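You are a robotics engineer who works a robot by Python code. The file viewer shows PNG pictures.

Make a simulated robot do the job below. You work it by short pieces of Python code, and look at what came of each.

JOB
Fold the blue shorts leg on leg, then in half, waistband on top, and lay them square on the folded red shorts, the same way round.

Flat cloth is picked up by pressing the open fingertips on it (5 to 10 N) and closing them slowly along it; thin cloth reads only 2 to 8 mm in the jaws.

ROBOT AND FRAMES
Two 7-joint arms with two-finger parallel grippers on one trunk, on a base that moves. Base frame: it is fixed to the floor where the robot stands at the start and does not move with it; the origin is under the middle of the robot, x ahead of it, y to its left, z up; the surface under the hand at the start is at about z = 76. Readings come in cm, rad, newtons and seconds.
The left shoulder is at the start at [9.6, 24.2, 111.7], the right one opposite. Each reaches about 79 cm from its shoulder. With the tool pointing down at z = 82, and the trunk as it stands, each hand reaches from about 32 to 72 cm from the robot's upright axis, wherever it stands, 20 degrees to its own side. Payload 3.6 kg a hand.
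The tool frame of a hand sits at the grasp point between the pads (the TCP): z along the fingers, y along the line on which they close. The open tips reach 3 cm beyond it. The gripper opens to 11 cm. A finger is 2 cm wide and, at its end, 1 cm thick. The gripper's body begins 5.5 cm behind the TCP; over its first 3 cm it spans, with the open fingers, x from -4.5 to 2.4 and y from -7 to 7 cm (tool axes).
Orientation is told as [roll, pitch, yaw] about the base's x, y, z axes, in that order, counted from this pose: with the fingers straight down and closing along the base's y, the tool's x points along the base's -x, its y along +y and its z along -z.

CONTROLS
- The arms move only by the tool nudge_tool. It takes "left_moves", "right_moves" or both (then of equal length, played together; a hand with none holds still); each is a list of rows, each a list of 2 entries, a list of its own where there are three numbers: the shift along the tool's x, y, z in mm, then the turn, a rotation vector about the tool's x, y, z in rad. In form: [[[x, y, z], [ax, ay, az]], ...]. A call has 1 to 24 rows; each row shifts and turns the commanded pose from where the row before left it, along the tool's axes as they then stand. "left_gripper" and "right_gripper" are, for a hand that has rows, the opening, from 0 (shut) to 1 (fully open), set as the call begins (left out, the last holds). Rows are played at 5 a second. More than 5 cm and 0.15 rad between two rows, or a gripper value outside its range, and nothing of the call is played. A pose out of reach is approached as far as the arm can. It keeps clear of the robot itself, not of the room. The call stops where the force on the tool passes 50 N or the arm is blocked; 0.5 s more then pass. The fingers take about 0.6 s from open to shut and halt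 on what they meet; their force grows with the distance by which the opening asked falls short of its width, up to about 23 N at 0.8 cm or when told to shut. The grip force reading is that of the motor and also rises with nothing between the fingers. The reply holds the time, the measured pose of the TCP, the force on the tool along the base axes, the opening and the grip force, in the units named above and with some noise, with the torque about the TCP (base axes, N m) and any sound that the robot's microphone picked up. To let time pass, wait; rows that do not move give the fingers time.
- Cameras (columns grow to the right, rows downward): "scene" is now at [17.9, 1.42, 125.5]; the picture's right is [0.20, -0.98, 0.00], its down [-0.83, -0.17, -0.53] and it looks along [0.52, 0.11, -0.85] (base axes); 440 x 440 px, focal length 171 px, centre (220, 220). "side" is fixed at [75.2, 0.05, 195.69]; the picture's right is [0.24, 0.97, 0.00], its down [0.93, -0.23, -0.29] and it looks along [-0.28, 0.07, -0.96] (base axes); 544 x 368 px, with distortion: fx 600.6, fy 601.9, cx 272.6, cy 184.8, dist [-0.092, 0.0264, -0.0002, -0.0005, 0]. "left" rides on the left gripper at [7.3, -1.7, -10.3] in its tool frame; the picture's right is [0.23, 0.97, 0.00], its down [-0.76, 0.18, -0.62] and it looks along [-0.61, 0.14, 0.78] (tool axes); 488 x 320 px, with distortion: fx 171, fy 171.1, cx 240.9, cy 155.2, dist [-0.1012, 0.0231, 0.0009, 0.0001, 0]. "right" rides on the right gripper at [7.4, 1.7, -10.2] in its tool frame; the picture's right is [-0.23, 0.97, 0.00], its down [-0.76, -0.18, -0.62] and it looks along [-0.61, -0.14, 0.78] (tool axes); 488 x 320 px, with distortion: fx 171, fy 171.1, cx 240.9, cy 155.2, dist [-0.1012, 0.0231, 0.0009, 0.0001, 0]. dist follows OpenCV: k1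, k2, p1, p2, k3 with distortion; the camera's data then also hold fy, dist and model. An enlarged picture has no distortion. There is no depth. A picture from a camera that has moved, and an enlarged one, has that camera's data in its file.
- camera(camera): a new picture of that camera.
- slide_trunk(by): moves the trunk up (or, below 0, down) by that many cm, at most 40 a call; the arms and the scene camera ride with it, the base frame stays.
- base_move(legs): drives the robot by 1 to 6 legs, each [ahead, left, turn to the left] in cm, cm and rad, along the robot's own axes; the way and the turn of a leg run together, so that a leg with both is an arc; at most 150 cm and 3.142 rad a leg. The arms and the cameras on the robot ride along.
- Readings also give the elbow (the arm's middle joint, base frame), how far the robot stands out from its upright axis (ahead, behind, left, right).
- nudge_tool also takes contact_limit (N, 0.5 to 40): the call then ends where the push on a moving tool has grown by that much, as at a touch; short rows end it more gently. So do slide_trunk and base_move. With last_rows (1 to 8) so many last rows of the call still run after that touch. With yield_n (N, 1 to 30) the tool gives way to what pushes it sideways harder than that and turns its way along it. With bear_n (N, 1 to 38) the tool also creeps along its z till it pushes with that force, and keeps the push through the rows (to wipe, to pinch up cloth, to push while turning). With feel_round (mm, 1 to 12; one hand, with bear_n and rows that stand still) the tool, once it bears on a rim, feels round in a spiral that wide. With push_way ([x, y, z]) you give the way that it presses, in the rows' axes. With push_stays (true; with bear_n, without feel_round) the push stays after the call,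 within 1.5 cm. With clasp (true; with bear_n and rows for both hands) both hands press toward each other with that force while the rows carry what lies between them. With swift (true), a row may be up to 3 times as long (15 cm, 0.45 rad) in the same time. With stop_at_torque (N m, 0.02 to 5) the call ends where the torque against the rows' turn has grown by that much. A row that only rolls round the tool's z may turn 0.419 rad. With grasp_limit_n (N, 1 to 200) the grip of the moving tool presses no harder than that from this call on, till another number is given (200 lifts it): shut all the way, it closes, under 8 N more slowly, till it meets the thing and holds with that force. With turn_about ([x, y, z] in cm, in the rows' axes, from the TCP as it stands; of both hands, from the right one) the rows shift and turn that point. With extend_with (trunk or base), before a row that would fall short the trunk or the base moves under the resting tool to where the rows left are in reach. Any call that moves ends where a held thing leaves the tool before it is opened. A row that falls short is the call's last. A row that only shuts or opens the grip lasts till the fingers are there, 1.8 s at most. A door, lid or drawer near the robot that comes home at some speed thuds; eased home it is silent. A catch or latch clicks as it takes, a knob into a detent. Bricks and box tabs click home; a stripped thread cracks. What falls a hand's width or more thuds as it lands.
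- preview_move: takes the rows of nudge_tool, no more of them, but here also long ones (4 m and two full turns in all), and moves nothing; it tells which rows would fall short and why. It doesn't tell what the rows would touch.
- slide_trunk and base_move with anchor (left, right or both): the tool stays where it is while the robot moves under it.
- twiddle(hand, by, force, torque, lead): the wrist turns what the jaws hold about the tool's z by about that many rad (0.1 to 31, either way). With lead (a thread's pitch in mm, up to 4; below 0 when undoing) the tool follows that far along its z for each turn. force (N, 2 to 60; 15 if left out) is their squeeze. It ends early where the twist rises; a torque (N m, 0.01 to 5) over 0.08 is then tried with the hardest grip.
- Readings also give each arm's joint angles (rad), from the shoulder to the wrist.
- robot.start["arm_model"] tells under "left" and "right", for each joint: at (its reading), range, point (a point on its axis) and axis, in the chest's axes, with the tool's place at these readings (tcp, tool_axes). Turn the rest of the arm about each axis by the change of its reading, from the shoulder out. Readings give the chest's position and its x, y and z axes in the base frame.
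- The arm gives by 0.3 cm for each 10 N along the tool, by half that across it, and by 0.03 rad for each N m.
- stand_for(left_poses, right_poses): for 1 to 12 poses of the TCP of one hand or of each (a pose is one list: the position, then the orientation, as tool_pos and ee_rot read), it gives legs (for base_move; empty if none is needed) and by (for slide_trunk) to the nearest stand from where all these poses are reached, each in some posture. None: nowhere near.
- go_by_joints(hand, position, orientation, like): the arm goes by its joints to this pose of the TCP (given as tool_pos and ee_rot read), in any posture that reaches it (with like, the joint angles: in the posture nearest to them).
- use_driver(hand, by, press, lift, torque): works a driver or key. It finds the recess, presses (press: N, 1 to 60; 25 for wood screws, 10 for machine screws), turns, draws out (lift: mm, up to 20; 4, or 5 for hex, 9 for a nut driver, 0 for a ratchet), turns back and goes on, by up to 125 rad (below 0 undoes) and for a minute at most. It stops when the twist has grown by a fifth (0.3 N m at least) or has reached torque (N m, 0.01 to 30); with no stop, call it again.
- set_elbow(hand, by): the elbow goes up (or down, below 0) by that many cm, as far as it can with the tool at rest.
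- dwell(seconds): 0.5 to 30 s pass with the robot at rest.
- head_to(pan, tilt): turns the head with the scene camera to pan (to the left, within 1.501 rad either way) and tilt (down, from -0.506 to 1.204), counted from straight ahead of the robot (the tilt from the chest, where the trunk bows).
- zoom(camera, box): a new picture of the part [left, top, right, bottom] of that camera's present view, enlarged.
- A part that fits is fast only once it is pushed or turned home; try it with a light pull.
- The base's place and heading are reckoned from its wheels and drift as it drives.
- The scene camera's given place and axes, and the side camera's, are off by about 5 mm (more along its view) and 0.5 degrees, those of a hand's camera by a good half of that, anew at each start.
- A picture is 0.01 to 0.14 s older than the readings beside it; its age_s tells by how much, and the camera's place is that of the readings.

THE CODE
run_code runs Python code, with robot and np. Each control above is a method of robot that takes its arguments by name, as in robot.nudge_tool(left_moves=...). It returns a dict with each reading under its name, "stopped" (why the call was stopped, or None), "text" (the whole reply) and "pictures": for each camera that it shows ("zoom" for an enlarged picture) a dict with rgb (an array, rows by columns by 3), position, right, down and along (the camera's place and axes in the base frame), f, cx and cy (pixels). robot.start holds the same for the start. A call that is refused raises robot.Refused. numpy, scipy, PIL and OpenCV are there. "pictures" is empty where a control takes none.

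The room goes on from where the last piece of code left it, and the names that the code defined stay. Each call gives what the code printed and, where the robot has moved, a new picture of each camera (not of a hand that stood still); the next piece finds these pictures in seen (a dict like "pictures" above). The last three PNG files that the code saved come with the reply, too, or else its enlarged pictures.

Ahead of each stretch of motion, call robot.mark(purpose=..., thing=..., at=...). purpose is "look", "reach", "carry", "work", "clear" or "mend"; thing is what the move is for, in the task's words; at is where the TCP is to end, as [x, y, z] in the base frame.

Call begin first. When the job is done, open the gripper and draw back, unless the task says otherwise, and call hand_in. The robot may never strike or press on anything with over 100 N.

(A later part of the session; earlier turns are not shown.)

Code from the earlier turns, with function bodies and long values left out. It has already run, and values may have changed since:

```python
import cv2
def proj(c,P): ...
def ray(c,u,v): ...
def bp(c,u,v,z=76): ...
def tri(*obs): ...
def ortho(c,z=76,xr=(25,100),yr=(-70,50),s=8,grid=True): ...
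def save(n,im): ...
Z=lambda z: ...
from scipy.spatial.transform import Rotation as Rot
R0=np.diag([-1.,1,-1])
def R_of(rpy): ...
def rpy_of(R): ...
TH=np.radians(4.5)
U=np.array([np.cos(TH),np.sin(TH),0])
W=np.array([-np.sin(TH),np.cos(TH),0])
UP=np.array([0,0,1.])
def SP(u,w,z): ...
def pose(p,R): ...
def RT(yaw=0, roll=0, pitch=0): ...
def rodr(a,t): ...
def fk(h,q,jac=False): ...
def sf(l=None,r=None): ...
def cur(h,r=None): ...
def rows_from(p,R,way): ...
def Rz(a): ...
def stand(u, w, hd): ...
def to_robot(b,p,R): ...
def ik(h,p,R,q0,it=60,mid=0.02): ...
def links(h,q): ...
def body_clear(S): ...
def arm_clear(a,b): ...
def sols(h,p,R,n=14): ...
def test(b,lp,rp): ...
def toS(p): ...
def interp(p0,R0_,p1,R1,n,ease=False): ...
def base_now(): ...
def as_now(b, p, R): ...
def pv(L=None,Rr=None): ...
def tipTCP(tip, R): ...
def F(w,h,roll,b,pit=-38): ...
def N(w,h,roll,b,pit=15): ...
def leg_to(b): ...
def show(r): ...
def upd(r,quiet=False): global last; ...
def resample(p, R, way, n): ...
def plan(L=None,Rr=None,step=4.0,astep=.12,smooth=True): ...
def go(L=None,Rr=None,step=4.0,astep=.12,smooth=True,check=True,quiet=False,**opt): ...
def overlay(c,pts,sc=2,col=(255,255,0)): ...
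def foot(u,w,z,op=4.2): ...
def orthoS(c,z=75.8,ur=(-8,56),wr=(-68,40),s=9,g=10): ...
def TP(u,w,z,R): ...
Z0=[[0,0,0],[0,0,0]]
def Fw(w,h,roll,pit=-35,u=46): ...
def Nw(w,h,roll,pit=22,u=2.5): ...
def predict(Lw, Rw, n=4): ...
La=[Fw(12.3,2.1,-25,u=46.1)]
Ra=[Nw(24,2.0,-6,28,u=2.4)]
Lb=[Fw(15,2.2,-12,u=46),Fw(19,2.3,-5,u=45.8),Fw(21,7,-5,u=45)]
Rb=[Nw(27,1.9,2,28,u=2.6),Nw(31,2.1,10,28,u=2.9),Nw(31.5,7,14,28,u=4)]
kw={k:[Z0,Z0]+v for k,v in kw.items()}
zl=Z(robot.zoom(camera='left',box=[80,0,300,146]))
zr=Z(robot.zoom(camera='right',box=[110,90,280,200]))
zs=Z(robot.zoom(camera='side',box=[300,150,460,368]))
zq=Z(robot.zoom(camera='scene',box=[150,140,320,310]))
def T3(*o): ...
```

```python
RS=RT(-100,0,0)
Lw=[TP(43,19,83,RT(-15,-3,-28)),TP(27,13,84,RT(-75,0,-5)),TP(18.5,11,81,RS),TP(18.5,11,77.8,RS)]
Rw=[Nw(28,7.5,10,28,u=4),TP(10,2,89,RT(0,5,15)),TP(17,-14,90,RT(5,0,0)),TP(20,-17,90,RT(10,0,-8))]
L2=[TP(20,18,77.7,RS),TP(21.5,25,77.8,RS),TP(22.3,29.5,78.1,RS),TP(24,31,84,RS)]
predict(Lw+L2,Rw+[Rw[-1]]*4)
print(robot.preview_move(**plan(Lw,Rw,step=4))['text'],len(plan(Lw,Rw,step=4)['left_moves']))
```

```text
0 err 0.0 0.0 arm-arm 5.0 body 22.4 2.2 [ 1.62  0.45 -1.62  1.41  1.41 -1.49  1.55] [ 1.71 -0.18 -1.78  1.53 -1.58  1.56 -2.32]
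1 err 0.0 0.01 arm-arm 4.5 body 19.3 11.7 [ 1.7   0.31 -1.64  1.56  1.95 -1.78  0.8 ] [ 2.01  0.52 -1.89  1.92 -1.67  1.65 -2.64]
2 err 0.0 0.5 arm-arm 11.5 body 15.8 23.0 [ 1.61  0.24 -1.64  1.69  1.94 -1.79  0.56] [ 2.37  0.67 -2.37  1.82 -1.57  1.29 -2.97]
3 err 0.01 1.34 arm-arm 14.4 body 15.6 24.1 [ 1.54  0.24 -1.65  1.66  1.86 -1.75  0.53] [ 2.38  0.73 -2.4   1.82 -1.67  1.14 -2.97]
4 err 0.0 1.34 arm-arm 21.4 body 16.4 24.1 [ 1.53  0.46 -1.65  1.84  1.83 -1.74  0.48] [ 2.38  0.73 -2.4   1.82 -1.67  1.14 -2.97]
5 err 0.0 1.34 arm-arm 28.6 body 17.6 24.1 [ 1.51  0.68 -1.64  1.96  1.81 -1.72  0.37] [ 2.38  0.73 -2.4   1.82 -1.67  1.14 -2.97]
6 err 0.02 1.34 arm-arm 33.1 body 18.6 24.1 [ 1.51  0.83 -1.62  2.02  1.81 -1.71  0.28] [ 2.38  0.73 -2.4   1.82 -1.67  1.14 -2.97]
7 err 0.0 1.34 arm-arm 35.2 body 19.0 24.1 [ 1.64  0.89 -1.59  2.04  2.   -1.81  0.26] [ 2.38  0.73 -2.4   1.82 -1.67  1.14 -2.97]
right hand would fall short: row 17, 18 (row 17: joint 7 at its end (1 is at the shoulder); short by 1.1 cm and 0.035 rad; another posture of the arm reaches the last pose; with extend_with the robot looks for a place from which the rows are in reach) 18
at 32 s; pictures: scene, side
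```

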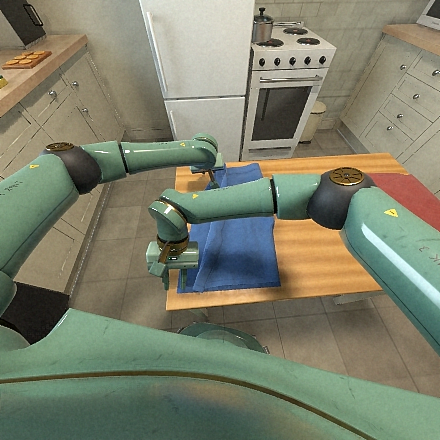

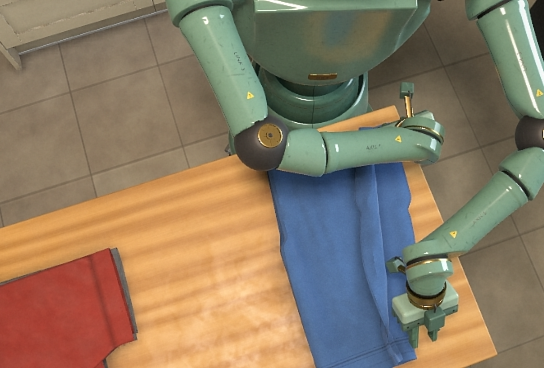

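```python
Lw=[TP(44,19,83,RT(-10,-3,-30)),TP(31,14,84,RT(-65,0,-8)),TP(18.5,11,81,RS),TP(18.5,11,77.8,RS)]
Rw=[Nw(27,7.5,10,26,u=4),TP(9,0,89,RT(-45,5,12)),TP(17,-15,90,RT(-95,0,0)),TP(19,-17,90,RT(-110,0,0))]
predict(Lw+L2,Rw+[Rw[-1]]*4)
robot.mark(purpose='mend',thing='blue shorts',at=[float(a) for a in L2[2][0]])
r=go(Lw,Rw,step=4,left_gripper=1.0,right_gripper=5.5/11)
save('a.png',orthoS(robot.camera(camera='side')['pictures']['side'],z=77,wr=(-15,40),s=13,g=5))
```

```text
0 err 0.0 0.0 arm-arm 6.1 body 22.3 1.7 [ 1.61  0.45 -1.61  1.39  1.36 -1.47  1.63] [ 1.72 -0.14 -1.78  1.6  -1.6   1.53 -2.28]
1 err 0.0 0.01 arm-arm 7.7 body 20.3 10.4 [ 1.69  0.32 -1.63  1.47  1.9  -1.76  0.87] [ 2.02  0.61 -1.89  2.02 -1.73  1.62 -1.83]
2 err 0.0 0.0 arm-arm 10.6 body 15.8 24.9 [ 1.6   0.24 -1.63  1.69  1.94 -1.8   0.57] [ 2.08  0.82 -1.95  1.79 -1.9   1.64 -1.35]
3 err 0.01 0.01 arm-arm 13.6 body 15.6 26.0 [ 1.53  0.24 -1.65  1.66  1.86 -1.76  0.53] [ 2.05  0.8  -1.94  1.67 -1.9   1.65 -1.19]
4 err 0.0 0.01 arm-arm 20.3 body 16.4 26.0 [ 1.52  0.46 -1.64  1.84  1.83 -1.75  0.48] [ 2.05  0.8  -1.94  1.67 -1.9   1.65 -1.19]
5 err 0.0 0.01 arm-arm 27.2 body 17.6 26.0 [ 1.51  0.68 -1.63  1.96  1.81 -1.73  0.37] [ 2.05  0.8  -1.94  1.67 -1.9   1.65 -1.19]
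6 err 0.02 0.01 arm-arm 31.6 body 18.6 26.0 [ 1.5   0.83 -1.61  2.02  1.81 -1.72  0.28] [ 2.05  0.8  -1.94  1.67 -1.9   1.65 -1.19]
7 err 0.0 0.01 arm-arm 33.1 body 19.0 26.0 [ 1.64  0.89 -1.58  2.04  2.   -1.81  0.26] [ 2.05  0.8  -1.94  1.67 -1.9   1.65 -1.19]
t 36.7 stopped None base [7.05, 27.74, -0.207] chest [14.79, 26.3, 112.15]
left tcp [52.22 18.86 80.76] tip(u,w,z) [18.53 10.87 77.76] F [-0.2, 0.2, -0.1] w 11.0 0.2 q [1.529, 0.229, -1.646, 1.656, 1.848, -1.754, 0.534]
right tcp [54.75 -8.98 92.9 ] tip(u,w,z) [ 18.87 -17.05  89.9 ] F [-0.3, 0.1, 0.3] w 5.46 0.0 q [2.037, 0.826, -1.916, 1.681, -1.918, 1.669, -1.192]
at 37 s; pictures: scene, right, left, side, a.png
```

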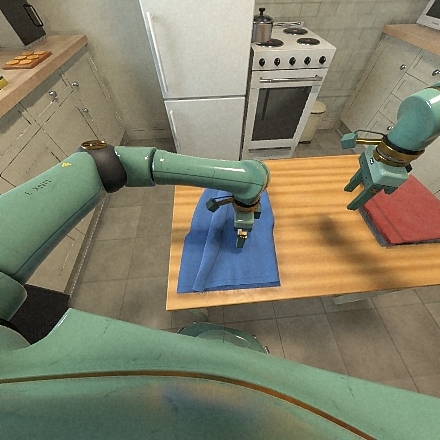

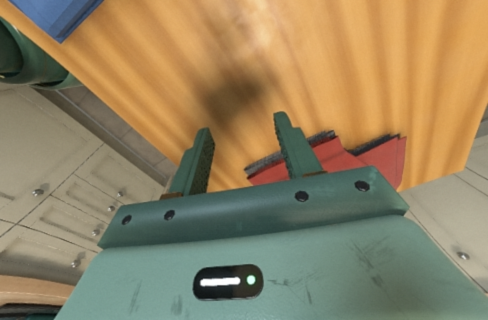

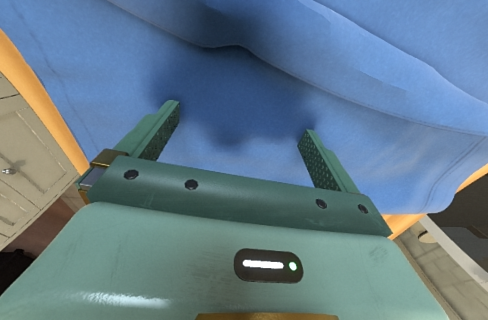

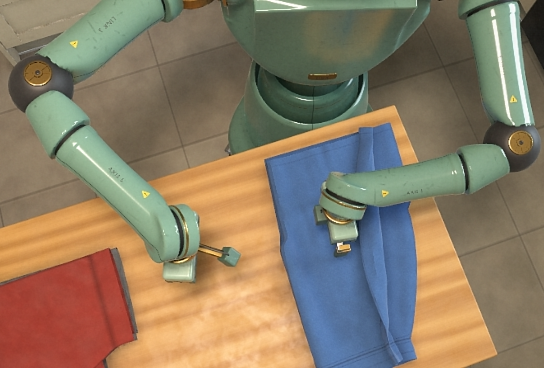

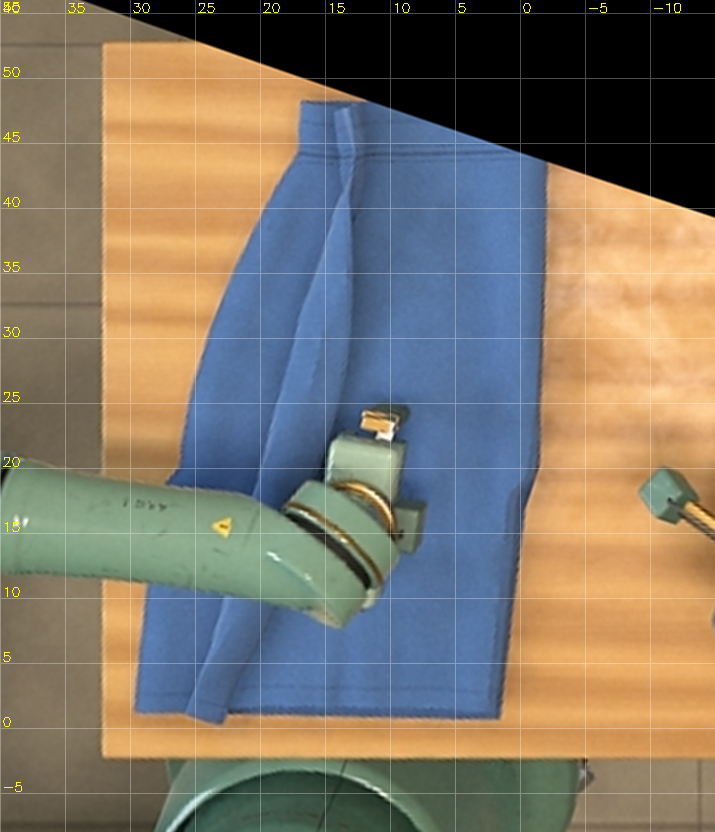

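```python
L2=[TP(19.1,14,77.45,RS),TP(20,19,77.5,RS),TP(21.2,25,77.6,RS),TP(22,29.5,77.9,RS),TP(24,31,84,RT(-90,0,0))]
r=go(L2,None,step=1.6)
save('a.png',orthoS(robot.camera(camera='side')['pictures']['side'],z=77,wr=(-15,40),s=13,g=5))
zs=Z(robot.zoom(camera='scene',box=[150,140,320,310]));save('b.png',cv2.resize(zs['rgb'],None,fx=2,fy=2))
```

```text
t 40.3 stopped None base [7.05, 27.74, -0.207] chest [14.8, 26.3, 112.15]
left tcp [56.14 39.4  87.06] tip(u,w,z) [24.05 31.06 84.06] F [-0.1, -0.2, -0.5] w 11.0 0.0 q [1.66, 0.881, -1.609, 2.039, 2.0, -1.798, 0.44]
right tcp [54.75 -8.98 92.89] tip(u,w,z) [ 18.87 -17.05  89.89] F [-0.2, 0.5, 0.1] w 5.46 0.0 q [2.037, 0.826, -1.918, 1.681, -1.918, 1.667, -1.192]
at 40 s; pictures: scene, left, side, a.png, b.png
```

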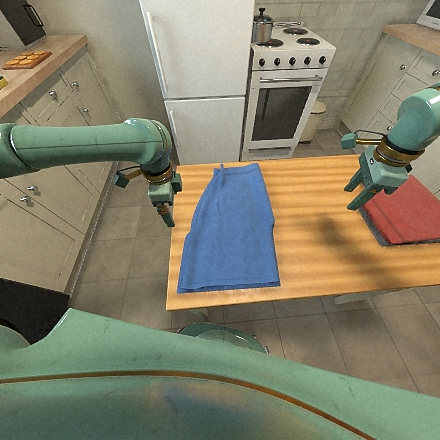

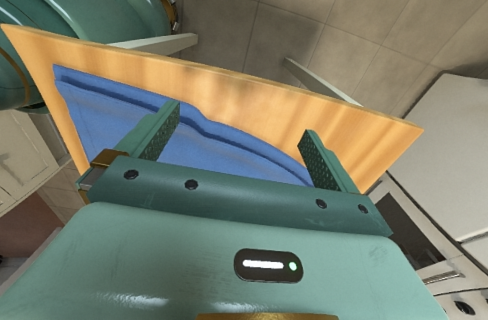

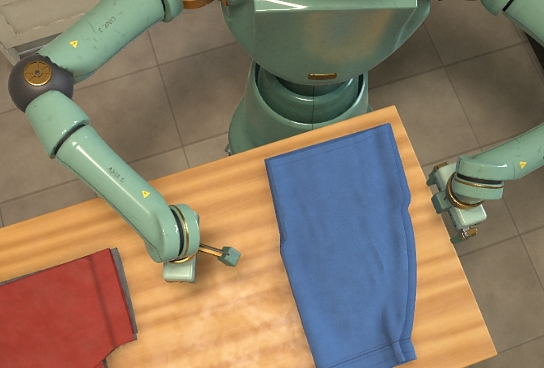

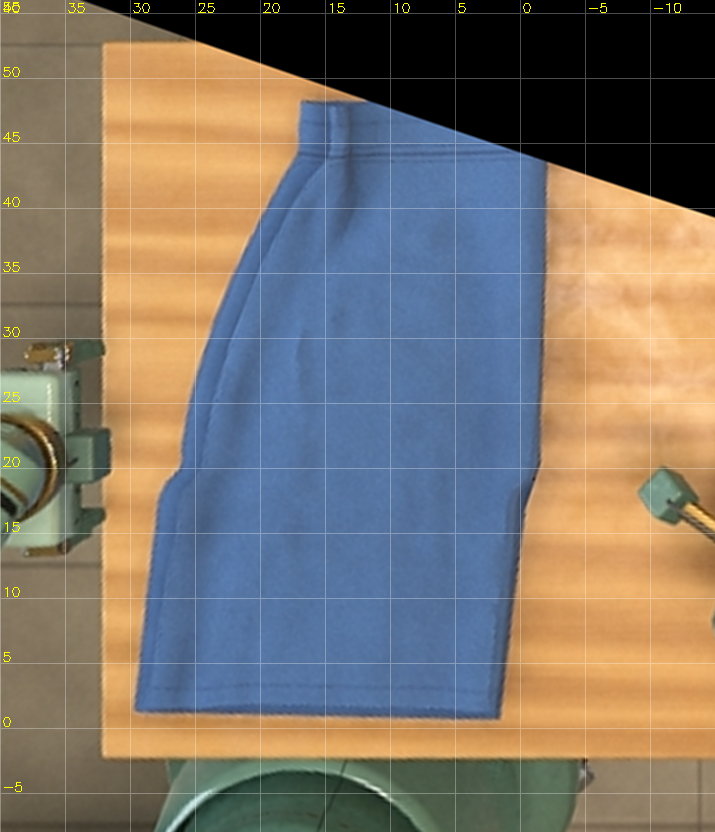

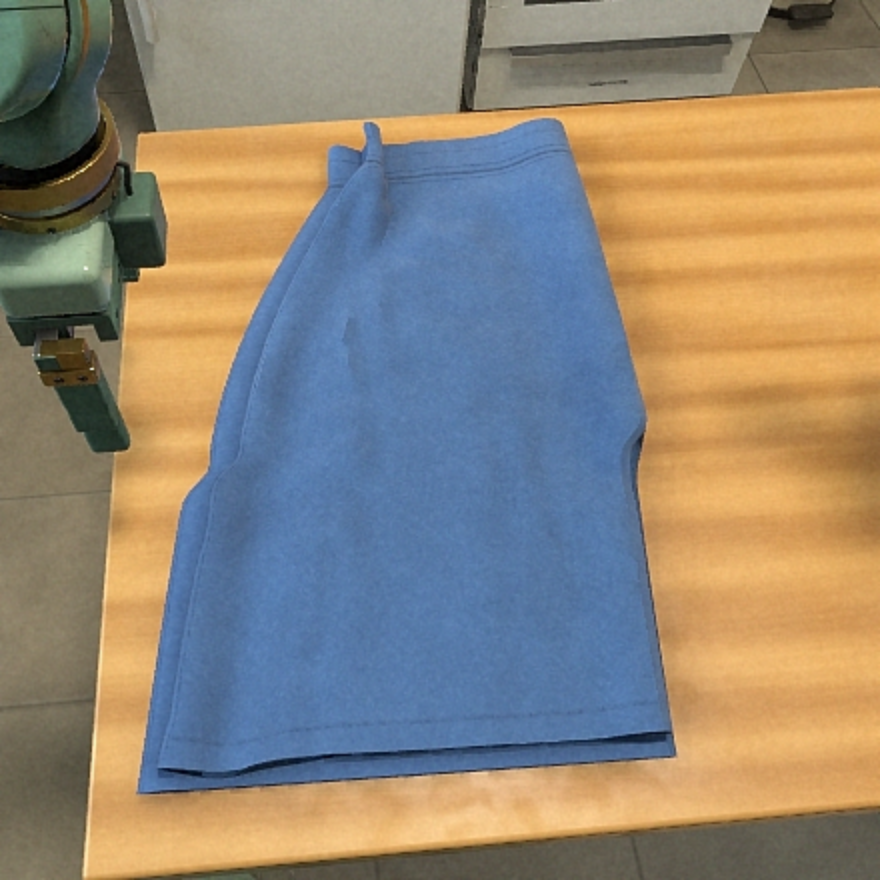

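```python
def RH(hd,lean,top=False,flip=0,roll=0):
    R=Rz(TH+np.radians(hd))@Rot.from_rotvec([0,-np.radians(lean),0]).as_matrix()@Rz(np.pi if top else 0)@R0
    return Rot.from_rotvec(-W*np.radians(flip)).as_matrix()@Rot.from_rotvec(U*np.radians(roll)).as_matrix()@R
def gpts(h,p,R):
    g=np.array([[x,y,z] for x in np.linspace(-4.5,2.4,6) for y in np.linspace(-7,7,11) for z in (-5.5,-7,-8.5,-10)])
    c=np.array([[7.3+x,(-1.7 if h=='left' else 1.7)+y,-11+z] for x in (-2.6,0,2.6) for y in (-2.6,0,2.6) for z in (-2.6,0,2.2)])
    return p+np.vstack([g,c])@R.T
def gclear(lp,rp):
    a=gpts('left',*lp);b=gpts('right',*rp);return np.linalg.norm(a[:,None]-b[None],axis=2).min().round(1),a[:,2].min().round(1),b[:,2].min().round(1)
for hd in (25,30,35,40):
    print(hd,gclear(TP(45.7,13.4,77.3,RH(-hd,35)),TP(45.7,1.6,77.3,RH(hd,35,True))),gclear(TP(6,13.4,79,RH(-hd,35,flip=25)),TP(6,1.6,79,RH(hd,35,True,flip=25))))
C=stand(-24.5,7.5,0);D=stand(-39.5,7.5,0)
def TPs(b,*a): return as_now(b,*TP(*a))
L=[TPs(C,35,20,88,RH(-50,20)),TPs(C,45.7,11,81,RH(-35,35)),TPs(C,45.7,13.4,77.3,RH(-35,35)),TPs(C,33,13.4,91,RH(-35,35,flip=8)),TPs(D,12,13.4,85,RH(-35,35,flip=18)),TPs(D,5,13.4,78.8,RH(-35,35,flip=25))]
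Rr=[TPs(C,35,-8,88,RH(50,20,True)),TPs(C,45.7,-1,81,RH(35,35,True)),TPs(C,45.7,1.6,77.3,RH(35,35,True)),TPs(C,33,1.6,91,RH(35,35,True,flip=8)),TPs(D,12,1.6,85,RH(35,35,True,flip=18)),TPs(D,5,1.6,78.8,RH(35,35,True,flip=25))]
predict(L,Rr);print(pv(L,Rr))
zs=Z(robot.zoom(camera='scene',box=[200,145,280,225]));save('b.png',cv2.resize(zs['rgb'],None,fx=2,fy=2))
zt=Z(robot.zoom(camera='side',box=[330,300,430,368]));save('a.png',cv2.resize(zt['rgb'],None,fx=2,fy=2))
```

```text
25 (np.float64(1.5), np.float64(81.3), np.float64(81.7)) (np.float64(1.5), np.float64(76.1), np.float64(78.4))
30 (np.float64(2.4), np.float64(81.3), np.float64(81.7)) (np.float64(2.4), np.float64(76.3), np.float64(78.4))
35 (np.float64(3.3), np.float64(81.3), np.float64(81.7)) (np.float64(3.3), np.float64(76.4), np.float64(78.3))
40 (np.float64(4.1), np.float64(81.3), np.float64(81.7)) (np.float64(4.1), np.float64(76.6), np.float64(78.3))
0 err 0.0 0.0 arm-arm 20.3 body 23.9 24.9 [ 1.63  0.64 -1.45  1.63  1.85 -1.5   0.54] [ 1.79  0.71 -1.68  1.64 -1.96  1.32 -0.31]
1 err 0.0 0.0 arm-arm 4.0 body 19.4 21.9 [ 1.45  0.29 -1.41  1.15  1.37 -1.06  0.59] [ 1.55  0.42 -1.59  1.22 -2.15  0.93  0.04]
2 err 0.01 0.0 arm-arm 3.8 body 19.5 20.1 [ 1.39  0.32 -1.42  1.12  1.34 -0.97  0.5 ] [ 1.48  0.33 -1.59  1.12 -2.18  0.87  0.07]
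3 err 0.0 0.0 arm-arm 3.8 body 17.0 17.1 [ 1.54  0.64 -1.43  2.01  1.22 -1.39  1.2 ] [ 1.73  0.65 -1.64  2.01 -2.62  1.24  0.58]
4 err 0.0 6.41 arm-arm 7.8 body 9.1 12.7 [ 1.3   0.69 -1.53  2.24  0.71 -1.45  1.43] [ 2.22  0.49 -2.41  2.21 -2.83  0.98  1.35]
5 err 0.0 7.84 arm-arm -0.8 body 3.8 0.7 [ 1.03  0.69 -1.69  2.31  0.21 -1.54  1.58] [ 2.27 -0.34 -2.54  2.25 -2.83  1.37  1.99]
right hand would fall short: row 5, 6 (row 5: joint 5 at its end (1 is at the shoulder); short by 4.6 cm and 0.087 rad; another posture of the arm reaches the last pose; with extend_with the robot looks for a place from which the rows are in reach)
at 40 s; pictures: scene, side, b.png, a.png
```

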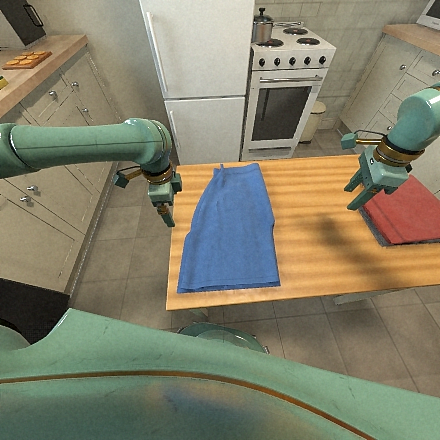

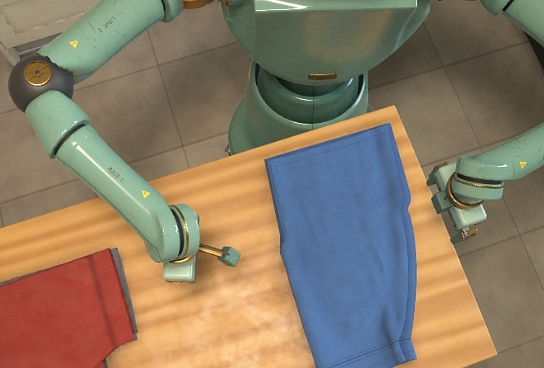

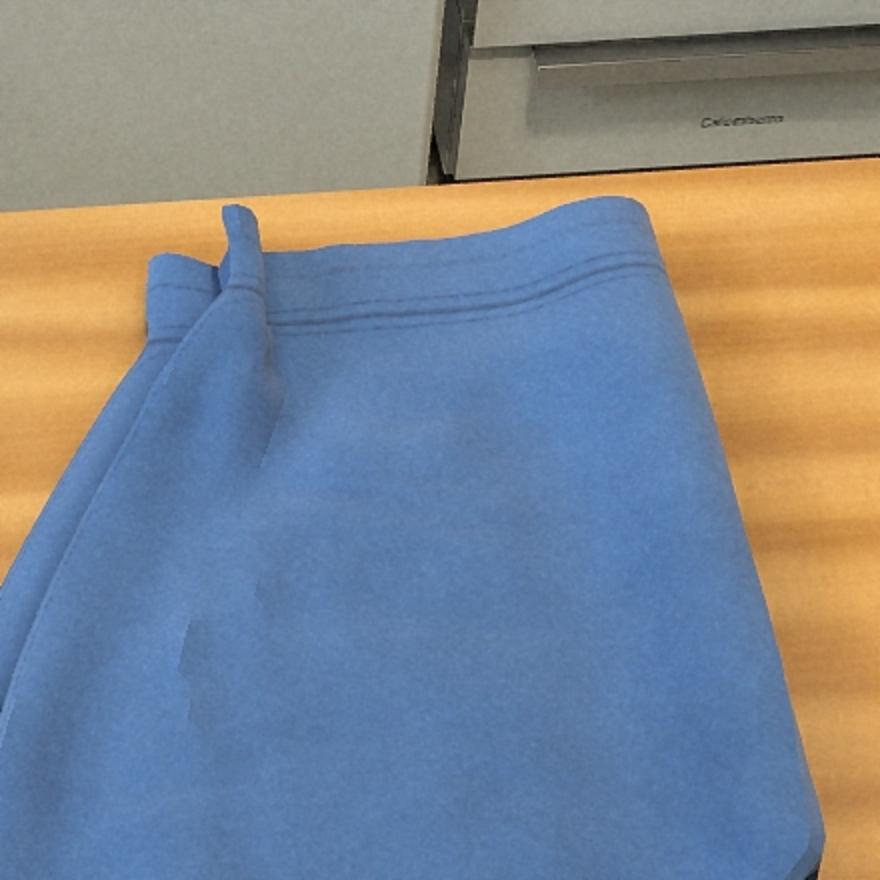

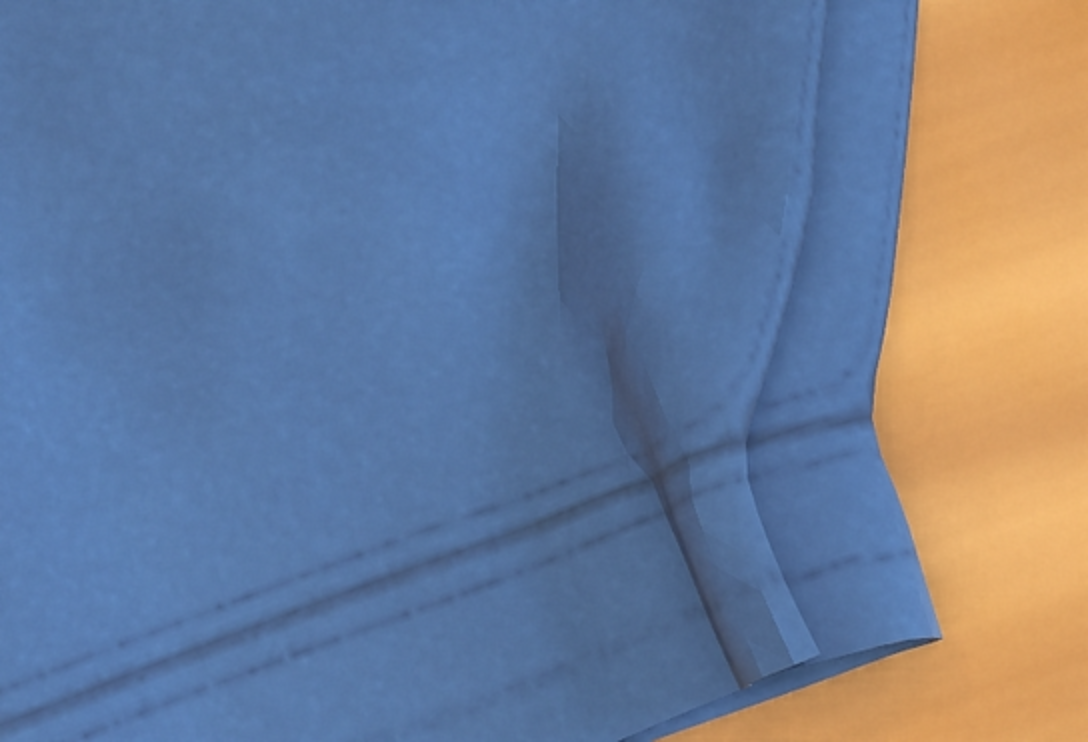

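```python
for hd,fl,ub,ln in [(35,15,-39.5,33),(35,10,-38,30),(35,0,-36,30),(45,20,-39.5,33),(35,25,-44,30),(35,20,-39.5,28)]:
    D=stand(ub,7.5,0)
    L=[TPs(C,35,20,88,RH(-50,20)),TPs(C,45.7,11,81,RH(-hd,ln)),TPs(C,45.7,13.4,77.3,RH(-hd,ln)),TPs(C,33,13.4,91,RH(-hd,ln,flip=fl*.3)),TPs(D,12,13.4,85,RH(-hd,ln,flip=fl*.7)),TPs(D,5,13.4,78.8,RH(-hd,ln,flip=fl))]
    Rr=[TPs(C,35,-8,88,RH(50,20,True)),TPs(C,45.7,-1,81,RH(hd,ln,True)),TPs(C,45.7,1.6,77.3,RH(hd,ln,True)),TPs(C,33,1.6,91,RH(hd,ln,True,flip=fl*.3)),TPs(D,12,1.6,85,RH(hd,ln,True,flip=fl*.7)),TPs(D,5,1.6,78.8,RH(hd,ln,True,flip=fl))]
    print(hd,fl,ub,ln,pv(L,Rr),gclear(L[2],Rr[2]))
```

```text
35 15 -39.5 33 right hand would fall short: row 5, 6 (row 5: joint 5 at its end (1 is at the shoulder); short by 0.6 cm and 0.0 rad; another posture of the arm reaches the last pose; with extend_with the robot looks for a place from which the rows are in reach) (np.float64(3.0), np.float64(81.8), np.float64(82.0))
35 10 -38 30 right hand would fall short: row 6 (row 6: joint 5 at its end (1 is at the shoulder); short by 6.5 cm and 0.052 rad; another posture of the arm reaches the last pose; with extend_with the robot looks for a place from which the rows are in reach) (np.float64(2.5), np.float64(82.6), np.float64(82.4))
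35 0 -36 30 right hand would fall short: row 6 (row 6: joint 5 at its end (1 is at the shoulder); short by 1.1 cm and 0.0 rad; another posture of the arm reaches the last pose; with extend_with the robot looks for a place from which the rows are in reach) (np.float64(2.5), np.float64(82.6), np.float64(82.4))
45 20 -39.5 33 right hand would fall short: row 5, 6 (row 5: joint 5 at its end (1 is at the shoulder); short by 0.6 cm and 0.017 rad; another posture of the arm reaches the last pose; with extend_with the robot looks for a place from which the rows are in reach) (np.float64(4.7), np.float64(81.8), np.float64(82.0))
35 25 -44 30 right hand would fall short: row 5, 6 (row 5: joint 5 at its end (1 is at the shoulder); short by 0.7 cm and 0.017 rad; another posture of the arm reaches the last pose; with extend_with the robot looks for a place from which the rows are in reach) (np.float64(2.5), np.float64(82.6), np.float64(82.4))
35 20 -39.5 28 right hand would fall short: row 6 (row 6: joint 5 at its end (1 is at the shoulder); short by 9.2 cm and 0.105 rad; another posture of the arm reaches the last pose; with extend_with the robot looks for a place from which the rows are in reach) (np.float64(2.2), np.float64(83.1), np.float64(82.7))
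at 40 s; pictures: scene, side
```

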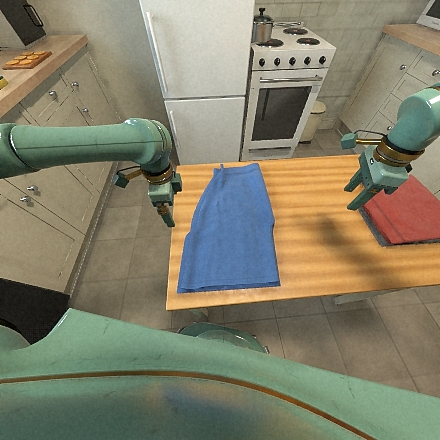

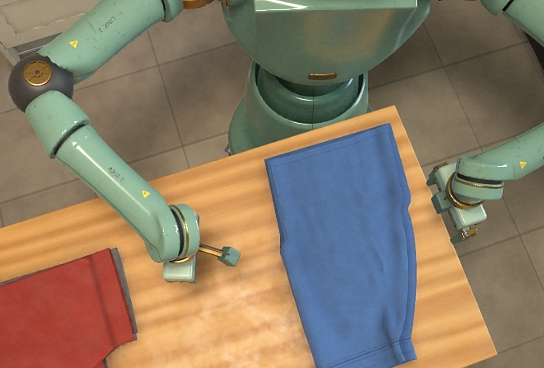

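```python
D=stand(-40,7.5,0)
for fl in (10,20):
    S=sols('right',*to_robot(D,*TP(5,1.6,78.8,RH(35,33,True,flip=fl))),n=40)
    print(fl)
    for q,Lk,bc,mg in sorted(S,key=lambda s:s[0][1]):
        if q[4]<0 and q[2]<0: print(q,Lk[0][-1,:3].round(0),round(bc,1),round(mg,2))
for b,hdg,hd,fl,ub,ln,rl in [(13,0,35,15,-40,33,0),(13,-5,35,15,-42,33,0),(7.5,0,35,15,-40,33,15),(7.5,0,35,20,-42,33,20),(12,0,40,20,-42,33,10)]:
    C=stand(-24.5,b,hdg);D=stand(ub,b,hdg)
    L=[TPs(C,35,20,88,RH(-50,20)),TPs(C,45.7,11,81,RH(-hd,ln)),TPs(C,45.7,13.4,77.3,RH(-hd,ln)),TPs(C,33,13.4,91,RH(-hd,ln,flip=fl*.3)),TPs(D,12,13.4,85,RH(-hd,ln,flip=fl*.7)),TPs(D,5,13.4,78.8,RH(-hd,ln,flip=fl))]
    Rr=[TPs(C,35,-8,88,RH(50,20,True)),TPs(C,45.7,-1,81,RH(hd,ln,True)),TPs(C,45.7,1.6,77.3,RH(hd,ln,True)),TPs(C,33,1.6,91,RH(hd,ln,True,flip=fl*.3,roll=rl*.5)),TPs(D,12,1.6,85,RH(hd,ln,True,flip=fl*.7,roll=rl)),TPs(D,5,1.6,78.8,RH(hd,ln,True,flip=fl,roll=rl))]
    print(b,hdg,hd,fl,ub,ln,rl,pv(L,Rr))
```

```text
10
20
13 0 35 15 -40 33 0 right hand would fall short: row 6 (row 6: joint 5 at its end (1 is at the shoulder); short by 9.6 cm and 0.07 rad; another posture of the arm reaches the last pose; with extend_with the robot looks for a place from which the rows are in reach)
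13 -5 35 15 -42 33 0 right hand would fall short: row 6 (row 6: joint 5 at its end (1 is at the shoulder); short by 7.5 cm and 0.052 rad; another posture of the arm reaches the last pose; with extend_with the robot looks for a place from which the rows are in reach)
7.5 0 35 15 -40 33 15 right hand would fall short: row 5, 6 (row 5: joint 5 at its end (1 is at the shoulder); short by 0.4 cm and 0.017 rad; another posture of the arm reaches the last pose; with extend_with the robot looks for a place from which the rows are in reach)
7.5 0 35 20 -42 33 20 right hand would fall short: row 6 (row 6: joint 5 at its end (1 is at the shoulder); short by 9.0 cm and 0.105 rad; another posture of the arm reaches the last pose; with extend_with the robot looks for a place from which the rows are in reach)
12 0 40 20 -42 33 10 right hand would fall short: row 6 (row 6: joint 5 at its end (1 is at the shoulder); short by 8.0 cm and 0.087 rad; another posture of the arm reaches the last pose; with extend_with the robot looks for a place from which the rows are in reach)
at 40 s; pictures: scene, side
```

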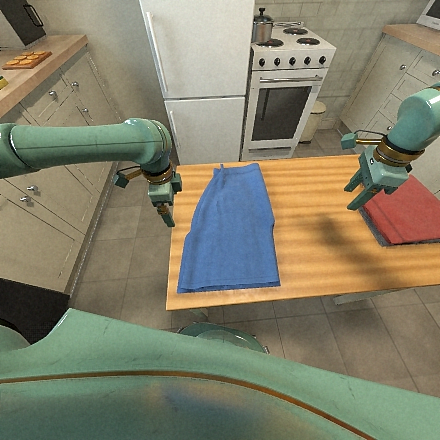

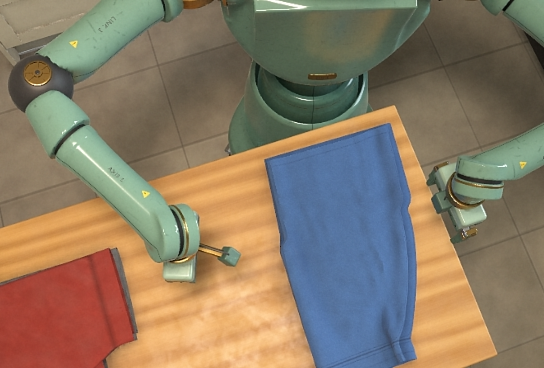

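```python
for hd,ln in [(35,33),(40,33),(40,36),(45,35)]:
    print(hd,ln,gclear(TP(45.7,13.4,77.3,RH(-hd,ln)),TP(45.7,1.4,77.3,RH(hd,ln))))
def follow(items,ql,qr):
    q={'left':np.array(ql,float),'right':np.array(qr,float)};prev=None
    for b,lp,rp in items:
        tg={'left':to_robot(b,*lp),'right':to_robot(b,*rp)};e={}
        for h in q:
            for pp in (interp(*prev[h],*tg[h],5) if prev else [tg[h]]): q[h],e[h]=ik(h,*pp,q[h])
        prev=tg;a=links('left',q['left']);c=links('right',q['right'])
        print('err',round(e['left'],2),round(e['right'],2),'aa',round(arm_clear(a,c),1),'g',gclear(lp,rp)[0],'body',round(body_clear(a[1]),1),round(body_clear(c[1]),1),q['left'],q['right'])
    return q
C=stand(-24.5,7.5,0);D=stand(-39.5,7.5,0);hd=40;ln=35
it=[(C,TP(45.7,11,83,RH(-hd,ln)),TP(45.7,-1,83,RH(hd,ln))),(C,TP(45.7,13.4,77.3,RH(-hd,ln)),TP(45.7,1.4,77.3,RH(hd,ln))),
(C,TP(32,13.4,91,RH(-hd,ln,flip=8)),TP(32,1.4,91,RH(hd,ln,flip=8))),(D,TP(5,13.4,78.8,RH(-hd,ln,flip=22)),TP(5,1.4,78.8,RH(hd,ln,flip=22))),
(D,TP(21,24,77.5,RT(0)),TP(21,2,77.5,RT(0)))]
q=follow(it,[1.45,0.29,-1.41,1.15,1.37,-1.06,0.59],[1.55,0.42,-1.59,1.22,.99,-.93,0.04])
```

```text
35 33 (np.float64(1.5), np.float64(81.8), np.float64(81.8))
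40 33 (np.float64(2.4), np.float64(81.8), np.float64(81.8))
40 36 (np.float64(3.0), np.float64(81.0), np.float64(81.0))
45 35 (np.float64(3.8), np.float64(81.3), np.float64(81.3))
err 0.0 0.01 aa 5.5 g 2.8 body 19.9 21.9 [ 1.48  0.31 -1.39  1.15  1.47 -1.09  0.45] [ 1.5   0.43 -1.42  1.22  1.54 -1.05  0.38]
err 0.0 0.0 aa 5.5 g 2.8 body 19.4 19.7 [ 1.38  0.32 -1.39  1.08  1.43 -0.96  0.33] [ 1.41  0.33 -1.44  1.09  1.45 -0.93  0.33]
err 0.0 0.0 aa 5.5 g 2.8 body 17.0 17.1 [ 1.54  0.67 -1.42  2.04  1.25 -1.34  1.09] [ 1.58  0.68 -1.47  2.04  1.25 -1.3   1.1 ]
err 0.0 0.0 aa 5.5 g 2.8 body 4.9 5.0 [ 1.05  0.73 -1.64  2.32  0.31 -1.44  1.43] [ 1.09  0.73 -1.69  2.32  0.3  -1.44  1.47]
err 0.0 0.0 aa 5.0 g 8.0 body 21.5 16.8 [ 1.46  0.42 -1.4   1.2   1.85 -1.8   1.33] [ 1.45  0.12 -1.37  0.99  1.79 -1.84  1.43]
at 40 s; pictures: none, as the robot has not moved
```

```python
RL2=RH(-43,35);RR2=RH(43,35)
robot.mark(purpose='reach',thing='blue shorts',at=[float(a) for a in TP(45.5,0,83,RR2)[0]])
C=stand(-24.8,7.5,0)
upd(robot.base_move(legs=[leg_to(C)]));print(C)
p,R=TP(45,0,83,RR2)
r=upd(robot.go_by_joints(hand='right',position=[float(a) for a in p],orientation=[float(a) for a in rpy_of(R)],like=[1.5,0.43,-1.42,1.22,1.54,-1.05,0.38]))
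robot.mark(purpose='reach',thing='blue shorts',at=[float(a) for a in TP(45,12,83,RL2)[0]])
r=go([TP(37,20,86,RH(-55,22)),TP(44.5,12,83,RL2)],None,left_gripper=5.2/11)
```

```text
t 42.0 stopped None base [9.68, 13.02, 0.085] chest [17.37, 13.28, 112.14]
left tcp [53.27 37.62 87.05] tip(u,w,z) [21.05 29.52 84.05] F [-0.2, 0.0, -0.1] w 11.0 0.0 q [1.662, 0.88, -1.609, 2.039, 2.0, -1.798, 0.44]
right tcp [65.75 -9.12 92.96] tip(u,w,z) [ 29.82 -18.06  89.96] F [0.0, -0.2, 0.0] w 5.46 0.1 q [2.039, 0.824, -1.918, 1.681, -1.92, 1.67, -1.192]
[ 9.29 12.08  0.08]
t 46.2 stopped None base [9.68, 13.01, 0.085] chest [17.37, 13.3, 112.07]
left tcp [53.24 37.66 87.05] tip(u,w,z) [21.02 29.56 84.05] F [0.0, 0.0, 0.0] w 11.0 0.0 q [1.663, 0.88, -1.609, 2.04, 2.002, -1.799, 0.44]
right tcp [78.35  8.81 85.44] tip(u,w,z) [45.05  0.01 82.99] F [-0.1, 0.0, 0.1] w 5.46 0.1 q [1.478, 0.459, -1.398, 1.258, 1.559, -1.058, 0.33]
t 48.4 stopped None base [9.68, 13.02, 0.085] chest [17.37, 13.3, 112.07]
left tcp [76.66 23.07 85.57] tip(u,w,z) [44.48 12.   83.11] F [-0.3, 0.5, 0.2] w 5.19 0.0 q [1.463, 0.34, -1.363, 1.218, 1.491, -1.11, 0.415]
right tcp [78.37  8.85 85.42] tip(u,w,z) [45.08  0.04 82.97] F [-0.2, 0.2, 0.0] w 5.46 0.2 q [1.478, 0.459, -1.398, 1.257, 1.557, -1.056, 0.328]
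at 48 s; pictures: scene, right, left, side
```

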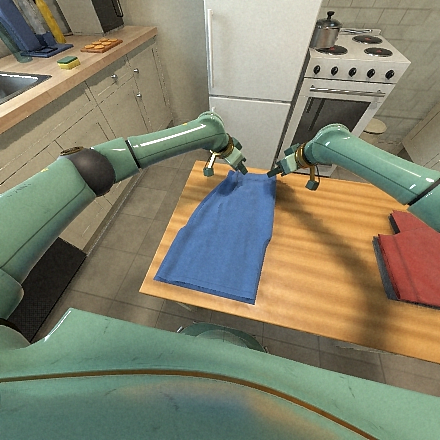

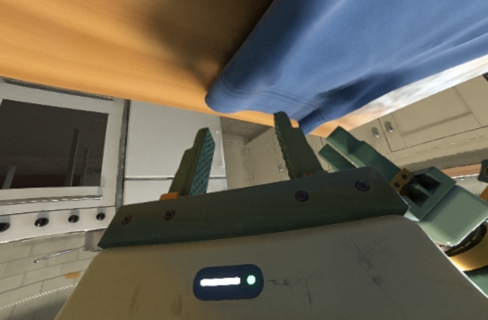

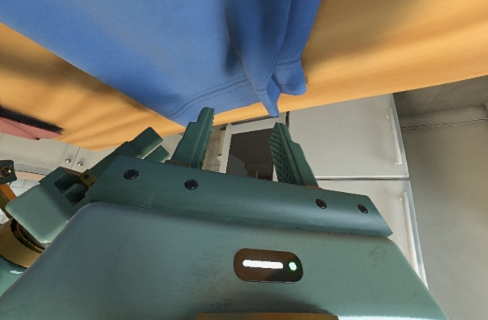

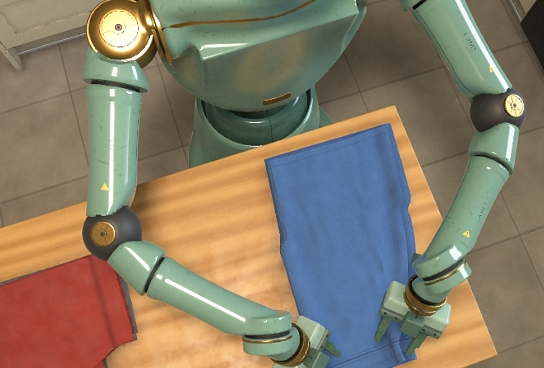

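```python
def footR(u,w,z,R,op):
    y=R[:,1].copy();y[2]=0;y/=np.linalg.norm(y);x=np.cross(y,UP);c=SP(u,w,z)
    return [[c+a*x+s*(op/2+b)*y for a,b in [(-.6,0),(.6,0),(.6,1),(-.6,1)]] for s in (1,-1)]
zl=Z(robot.zoom(camera='left',box=[150,20,340,145]));zr=Z(robot.zoom(camera='right',box=[170,20,360,145]))
save('a.png',overlay(zl,footR(45.2,13,77.2,RL2,5.2)));save('b.png',overlay(zr,footR(45.1,1.4,77.6,RR2,5.4)))
save('c.png',orthoS(robot.camera(camera='scene')['pictures']['scene'],z=76.6,wr=(-15,40),s=13,g=5))
```

```text
at 48 s; pictures: a.png, b.png, c.png
```

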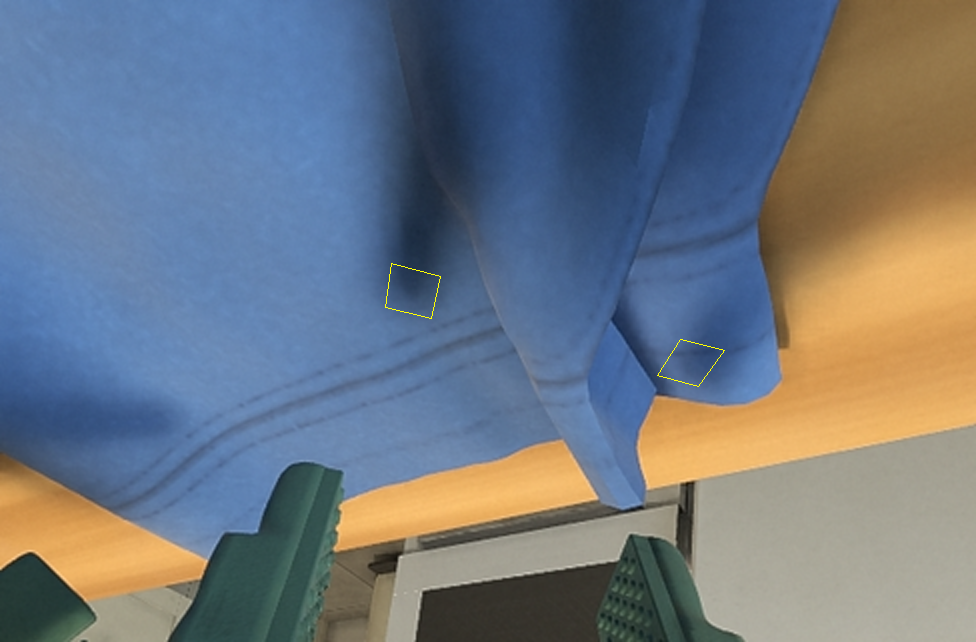

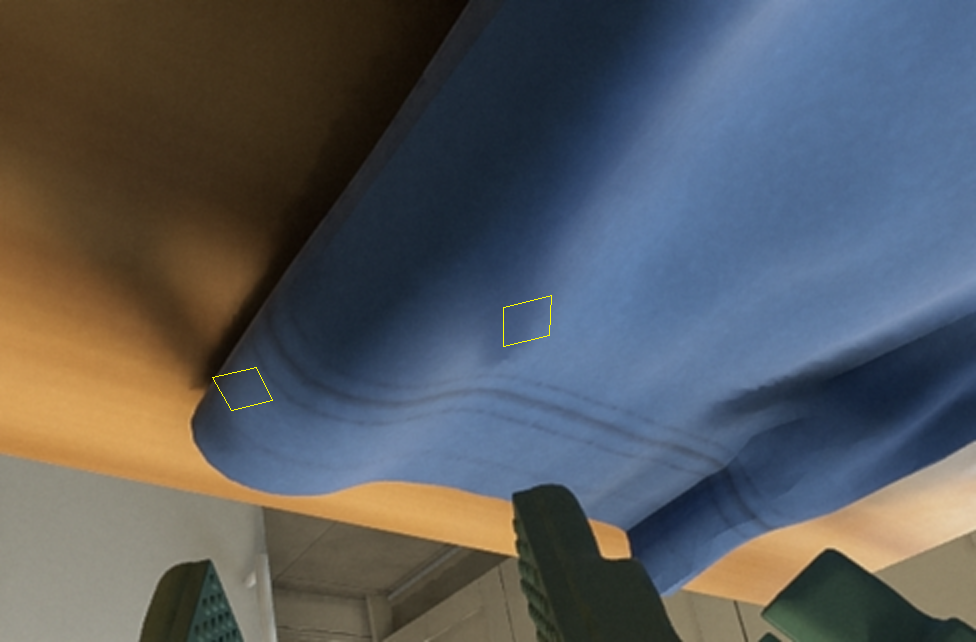

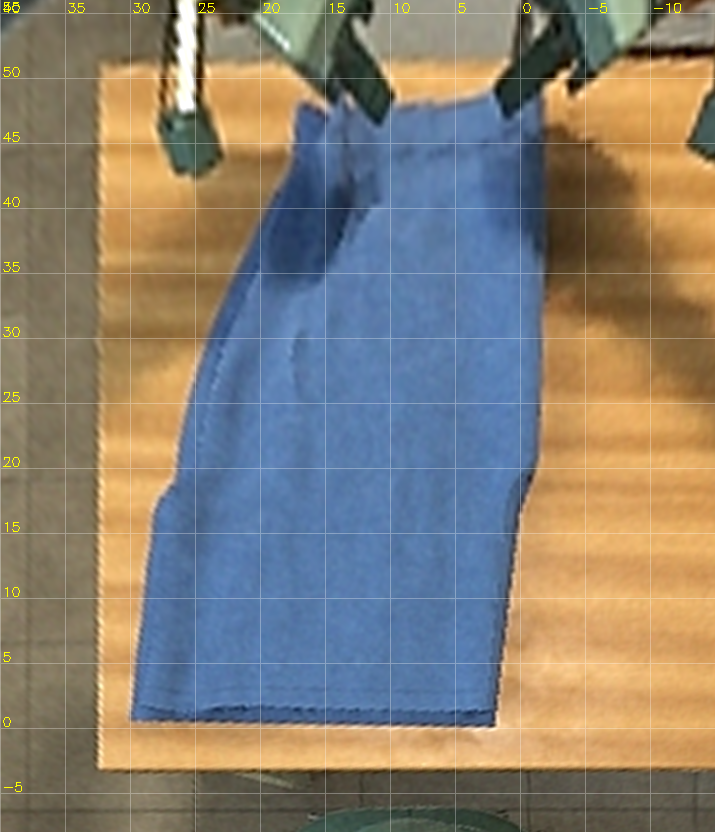

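```python
Lw=[TP(45.4,8.2,80.8,RL2),TP(45.6,8.4,78.6,RL2),TP(45.8,11,78.3,RL2),TP(45.9,12.9,78.0,RL2)]
Rw=[TP(45.6,-2.8,81.8,RR2),TP(45.8,-2.6,81,RR2),TP(45.9,0.2,80.8,RR2),TP(45.9,2.2,80,RR2)]
print([gclear(a,b)[0] for a,b in zip(Lw,Rw)])
robot.mark(purpose='reach',thing='blue shorts',at=[float(a) for a in Lw[-1][0]])
r=go(Lw,Rw,step=1.3)
zl=Z(robot.zoom(camera='left',box=[150,50,340,175]));zr=Z(robot.zoom(camera='right',box=[150,50,340,175]))
save('a.png',overlay(zl,[]));save('b.png',overlay(zr,footR(45.3,1.7,77.0,RR2,5.4)))
```

```text
[np.float64(2.6), np.float64(3.3), np.float64(3.1), np.float64(2.8)]
t 50.9 stopped None base [9.68, 13.01, 0.085] chest [17.3, 13.31, 112.2]
left tcp [78.04 24.12 80.44] tip(u,w,z) [45.96 12.92 78.  ] F [0.2, 0.0, 0.3] w 5.19 0.0 q [1.386, 0.29, -1.367, 1.044, 1.473, -0.969, 0.232]
right tcp [78.98 11.08 82.4 ] tip(u,w,z) [45.84  2.2  79.93] F [-0.3, 0.2, 0.1] w 5.46 0.1 q [1.433, 0.354, -1.396, 1.119, 1.518, -1.012, 0.286]
at 51 s; pictures: scene, right, left, side, a.png, b.png
```

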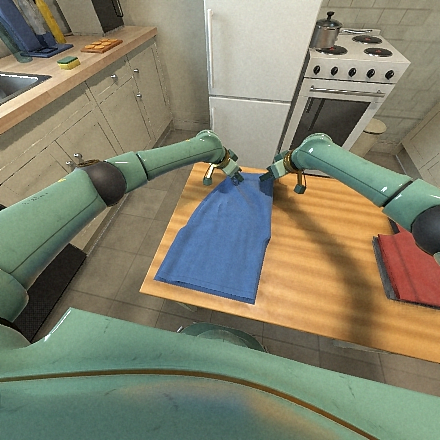

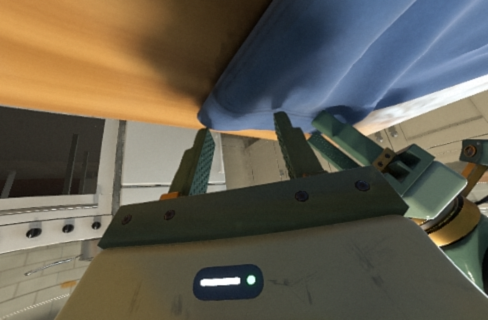

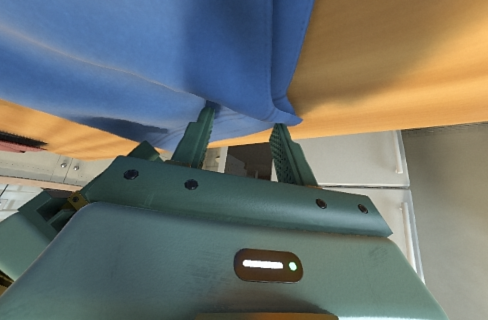

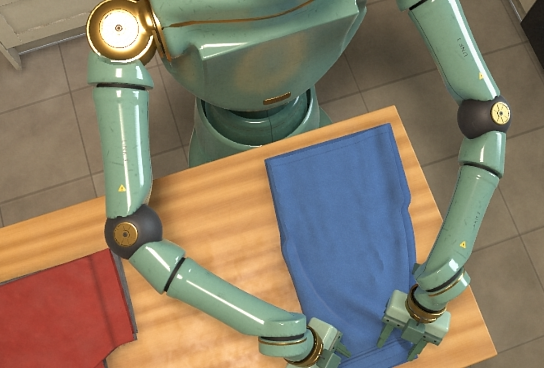

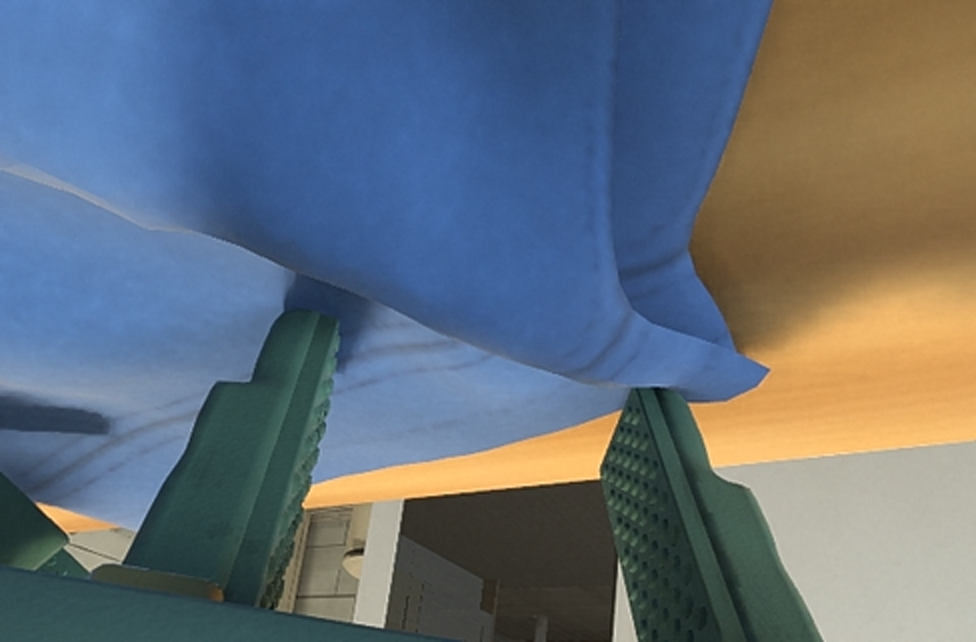

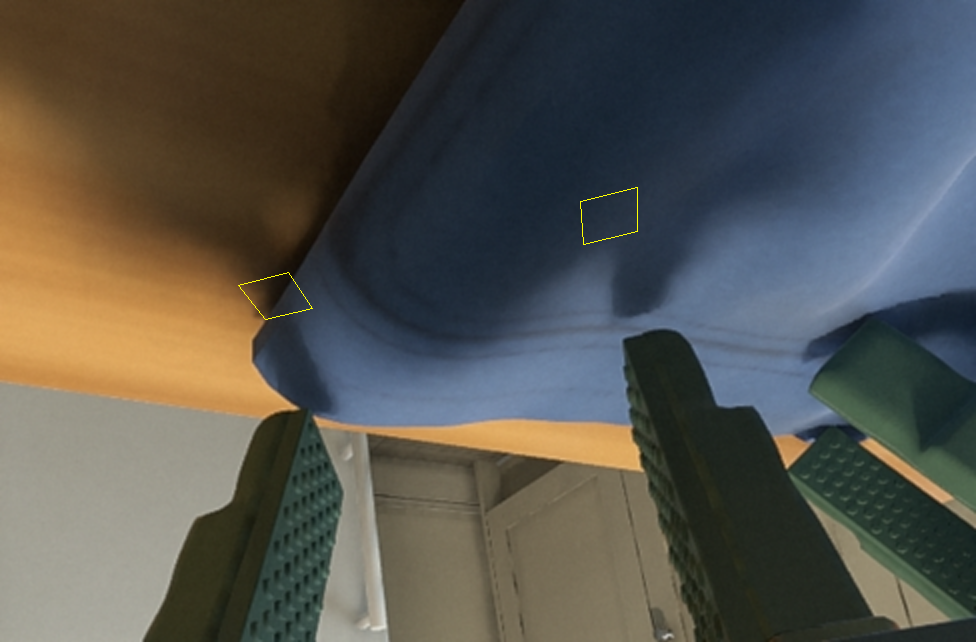

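```python
zs=Z(robot.zoom(camera='scene',box=[210,155,290,235]));save('b.png',cv2.resize(zs['rgb'],None,fx=2,fy=2))
zt=Z(robot.zoom(camera='side',box=[300,270,445,368]));save('a.png',cv2.resize(zt['rgb'],None,fx=2,fy=2))
zu=Z(robot.zoom(camera='right',box=[250,60,400,160]));save('c.png',cv2.resize(zu['rgb'],None,fx=2,fy=2))
```

```text
at 51 s; pictures: b.png, a.png, c.png
```

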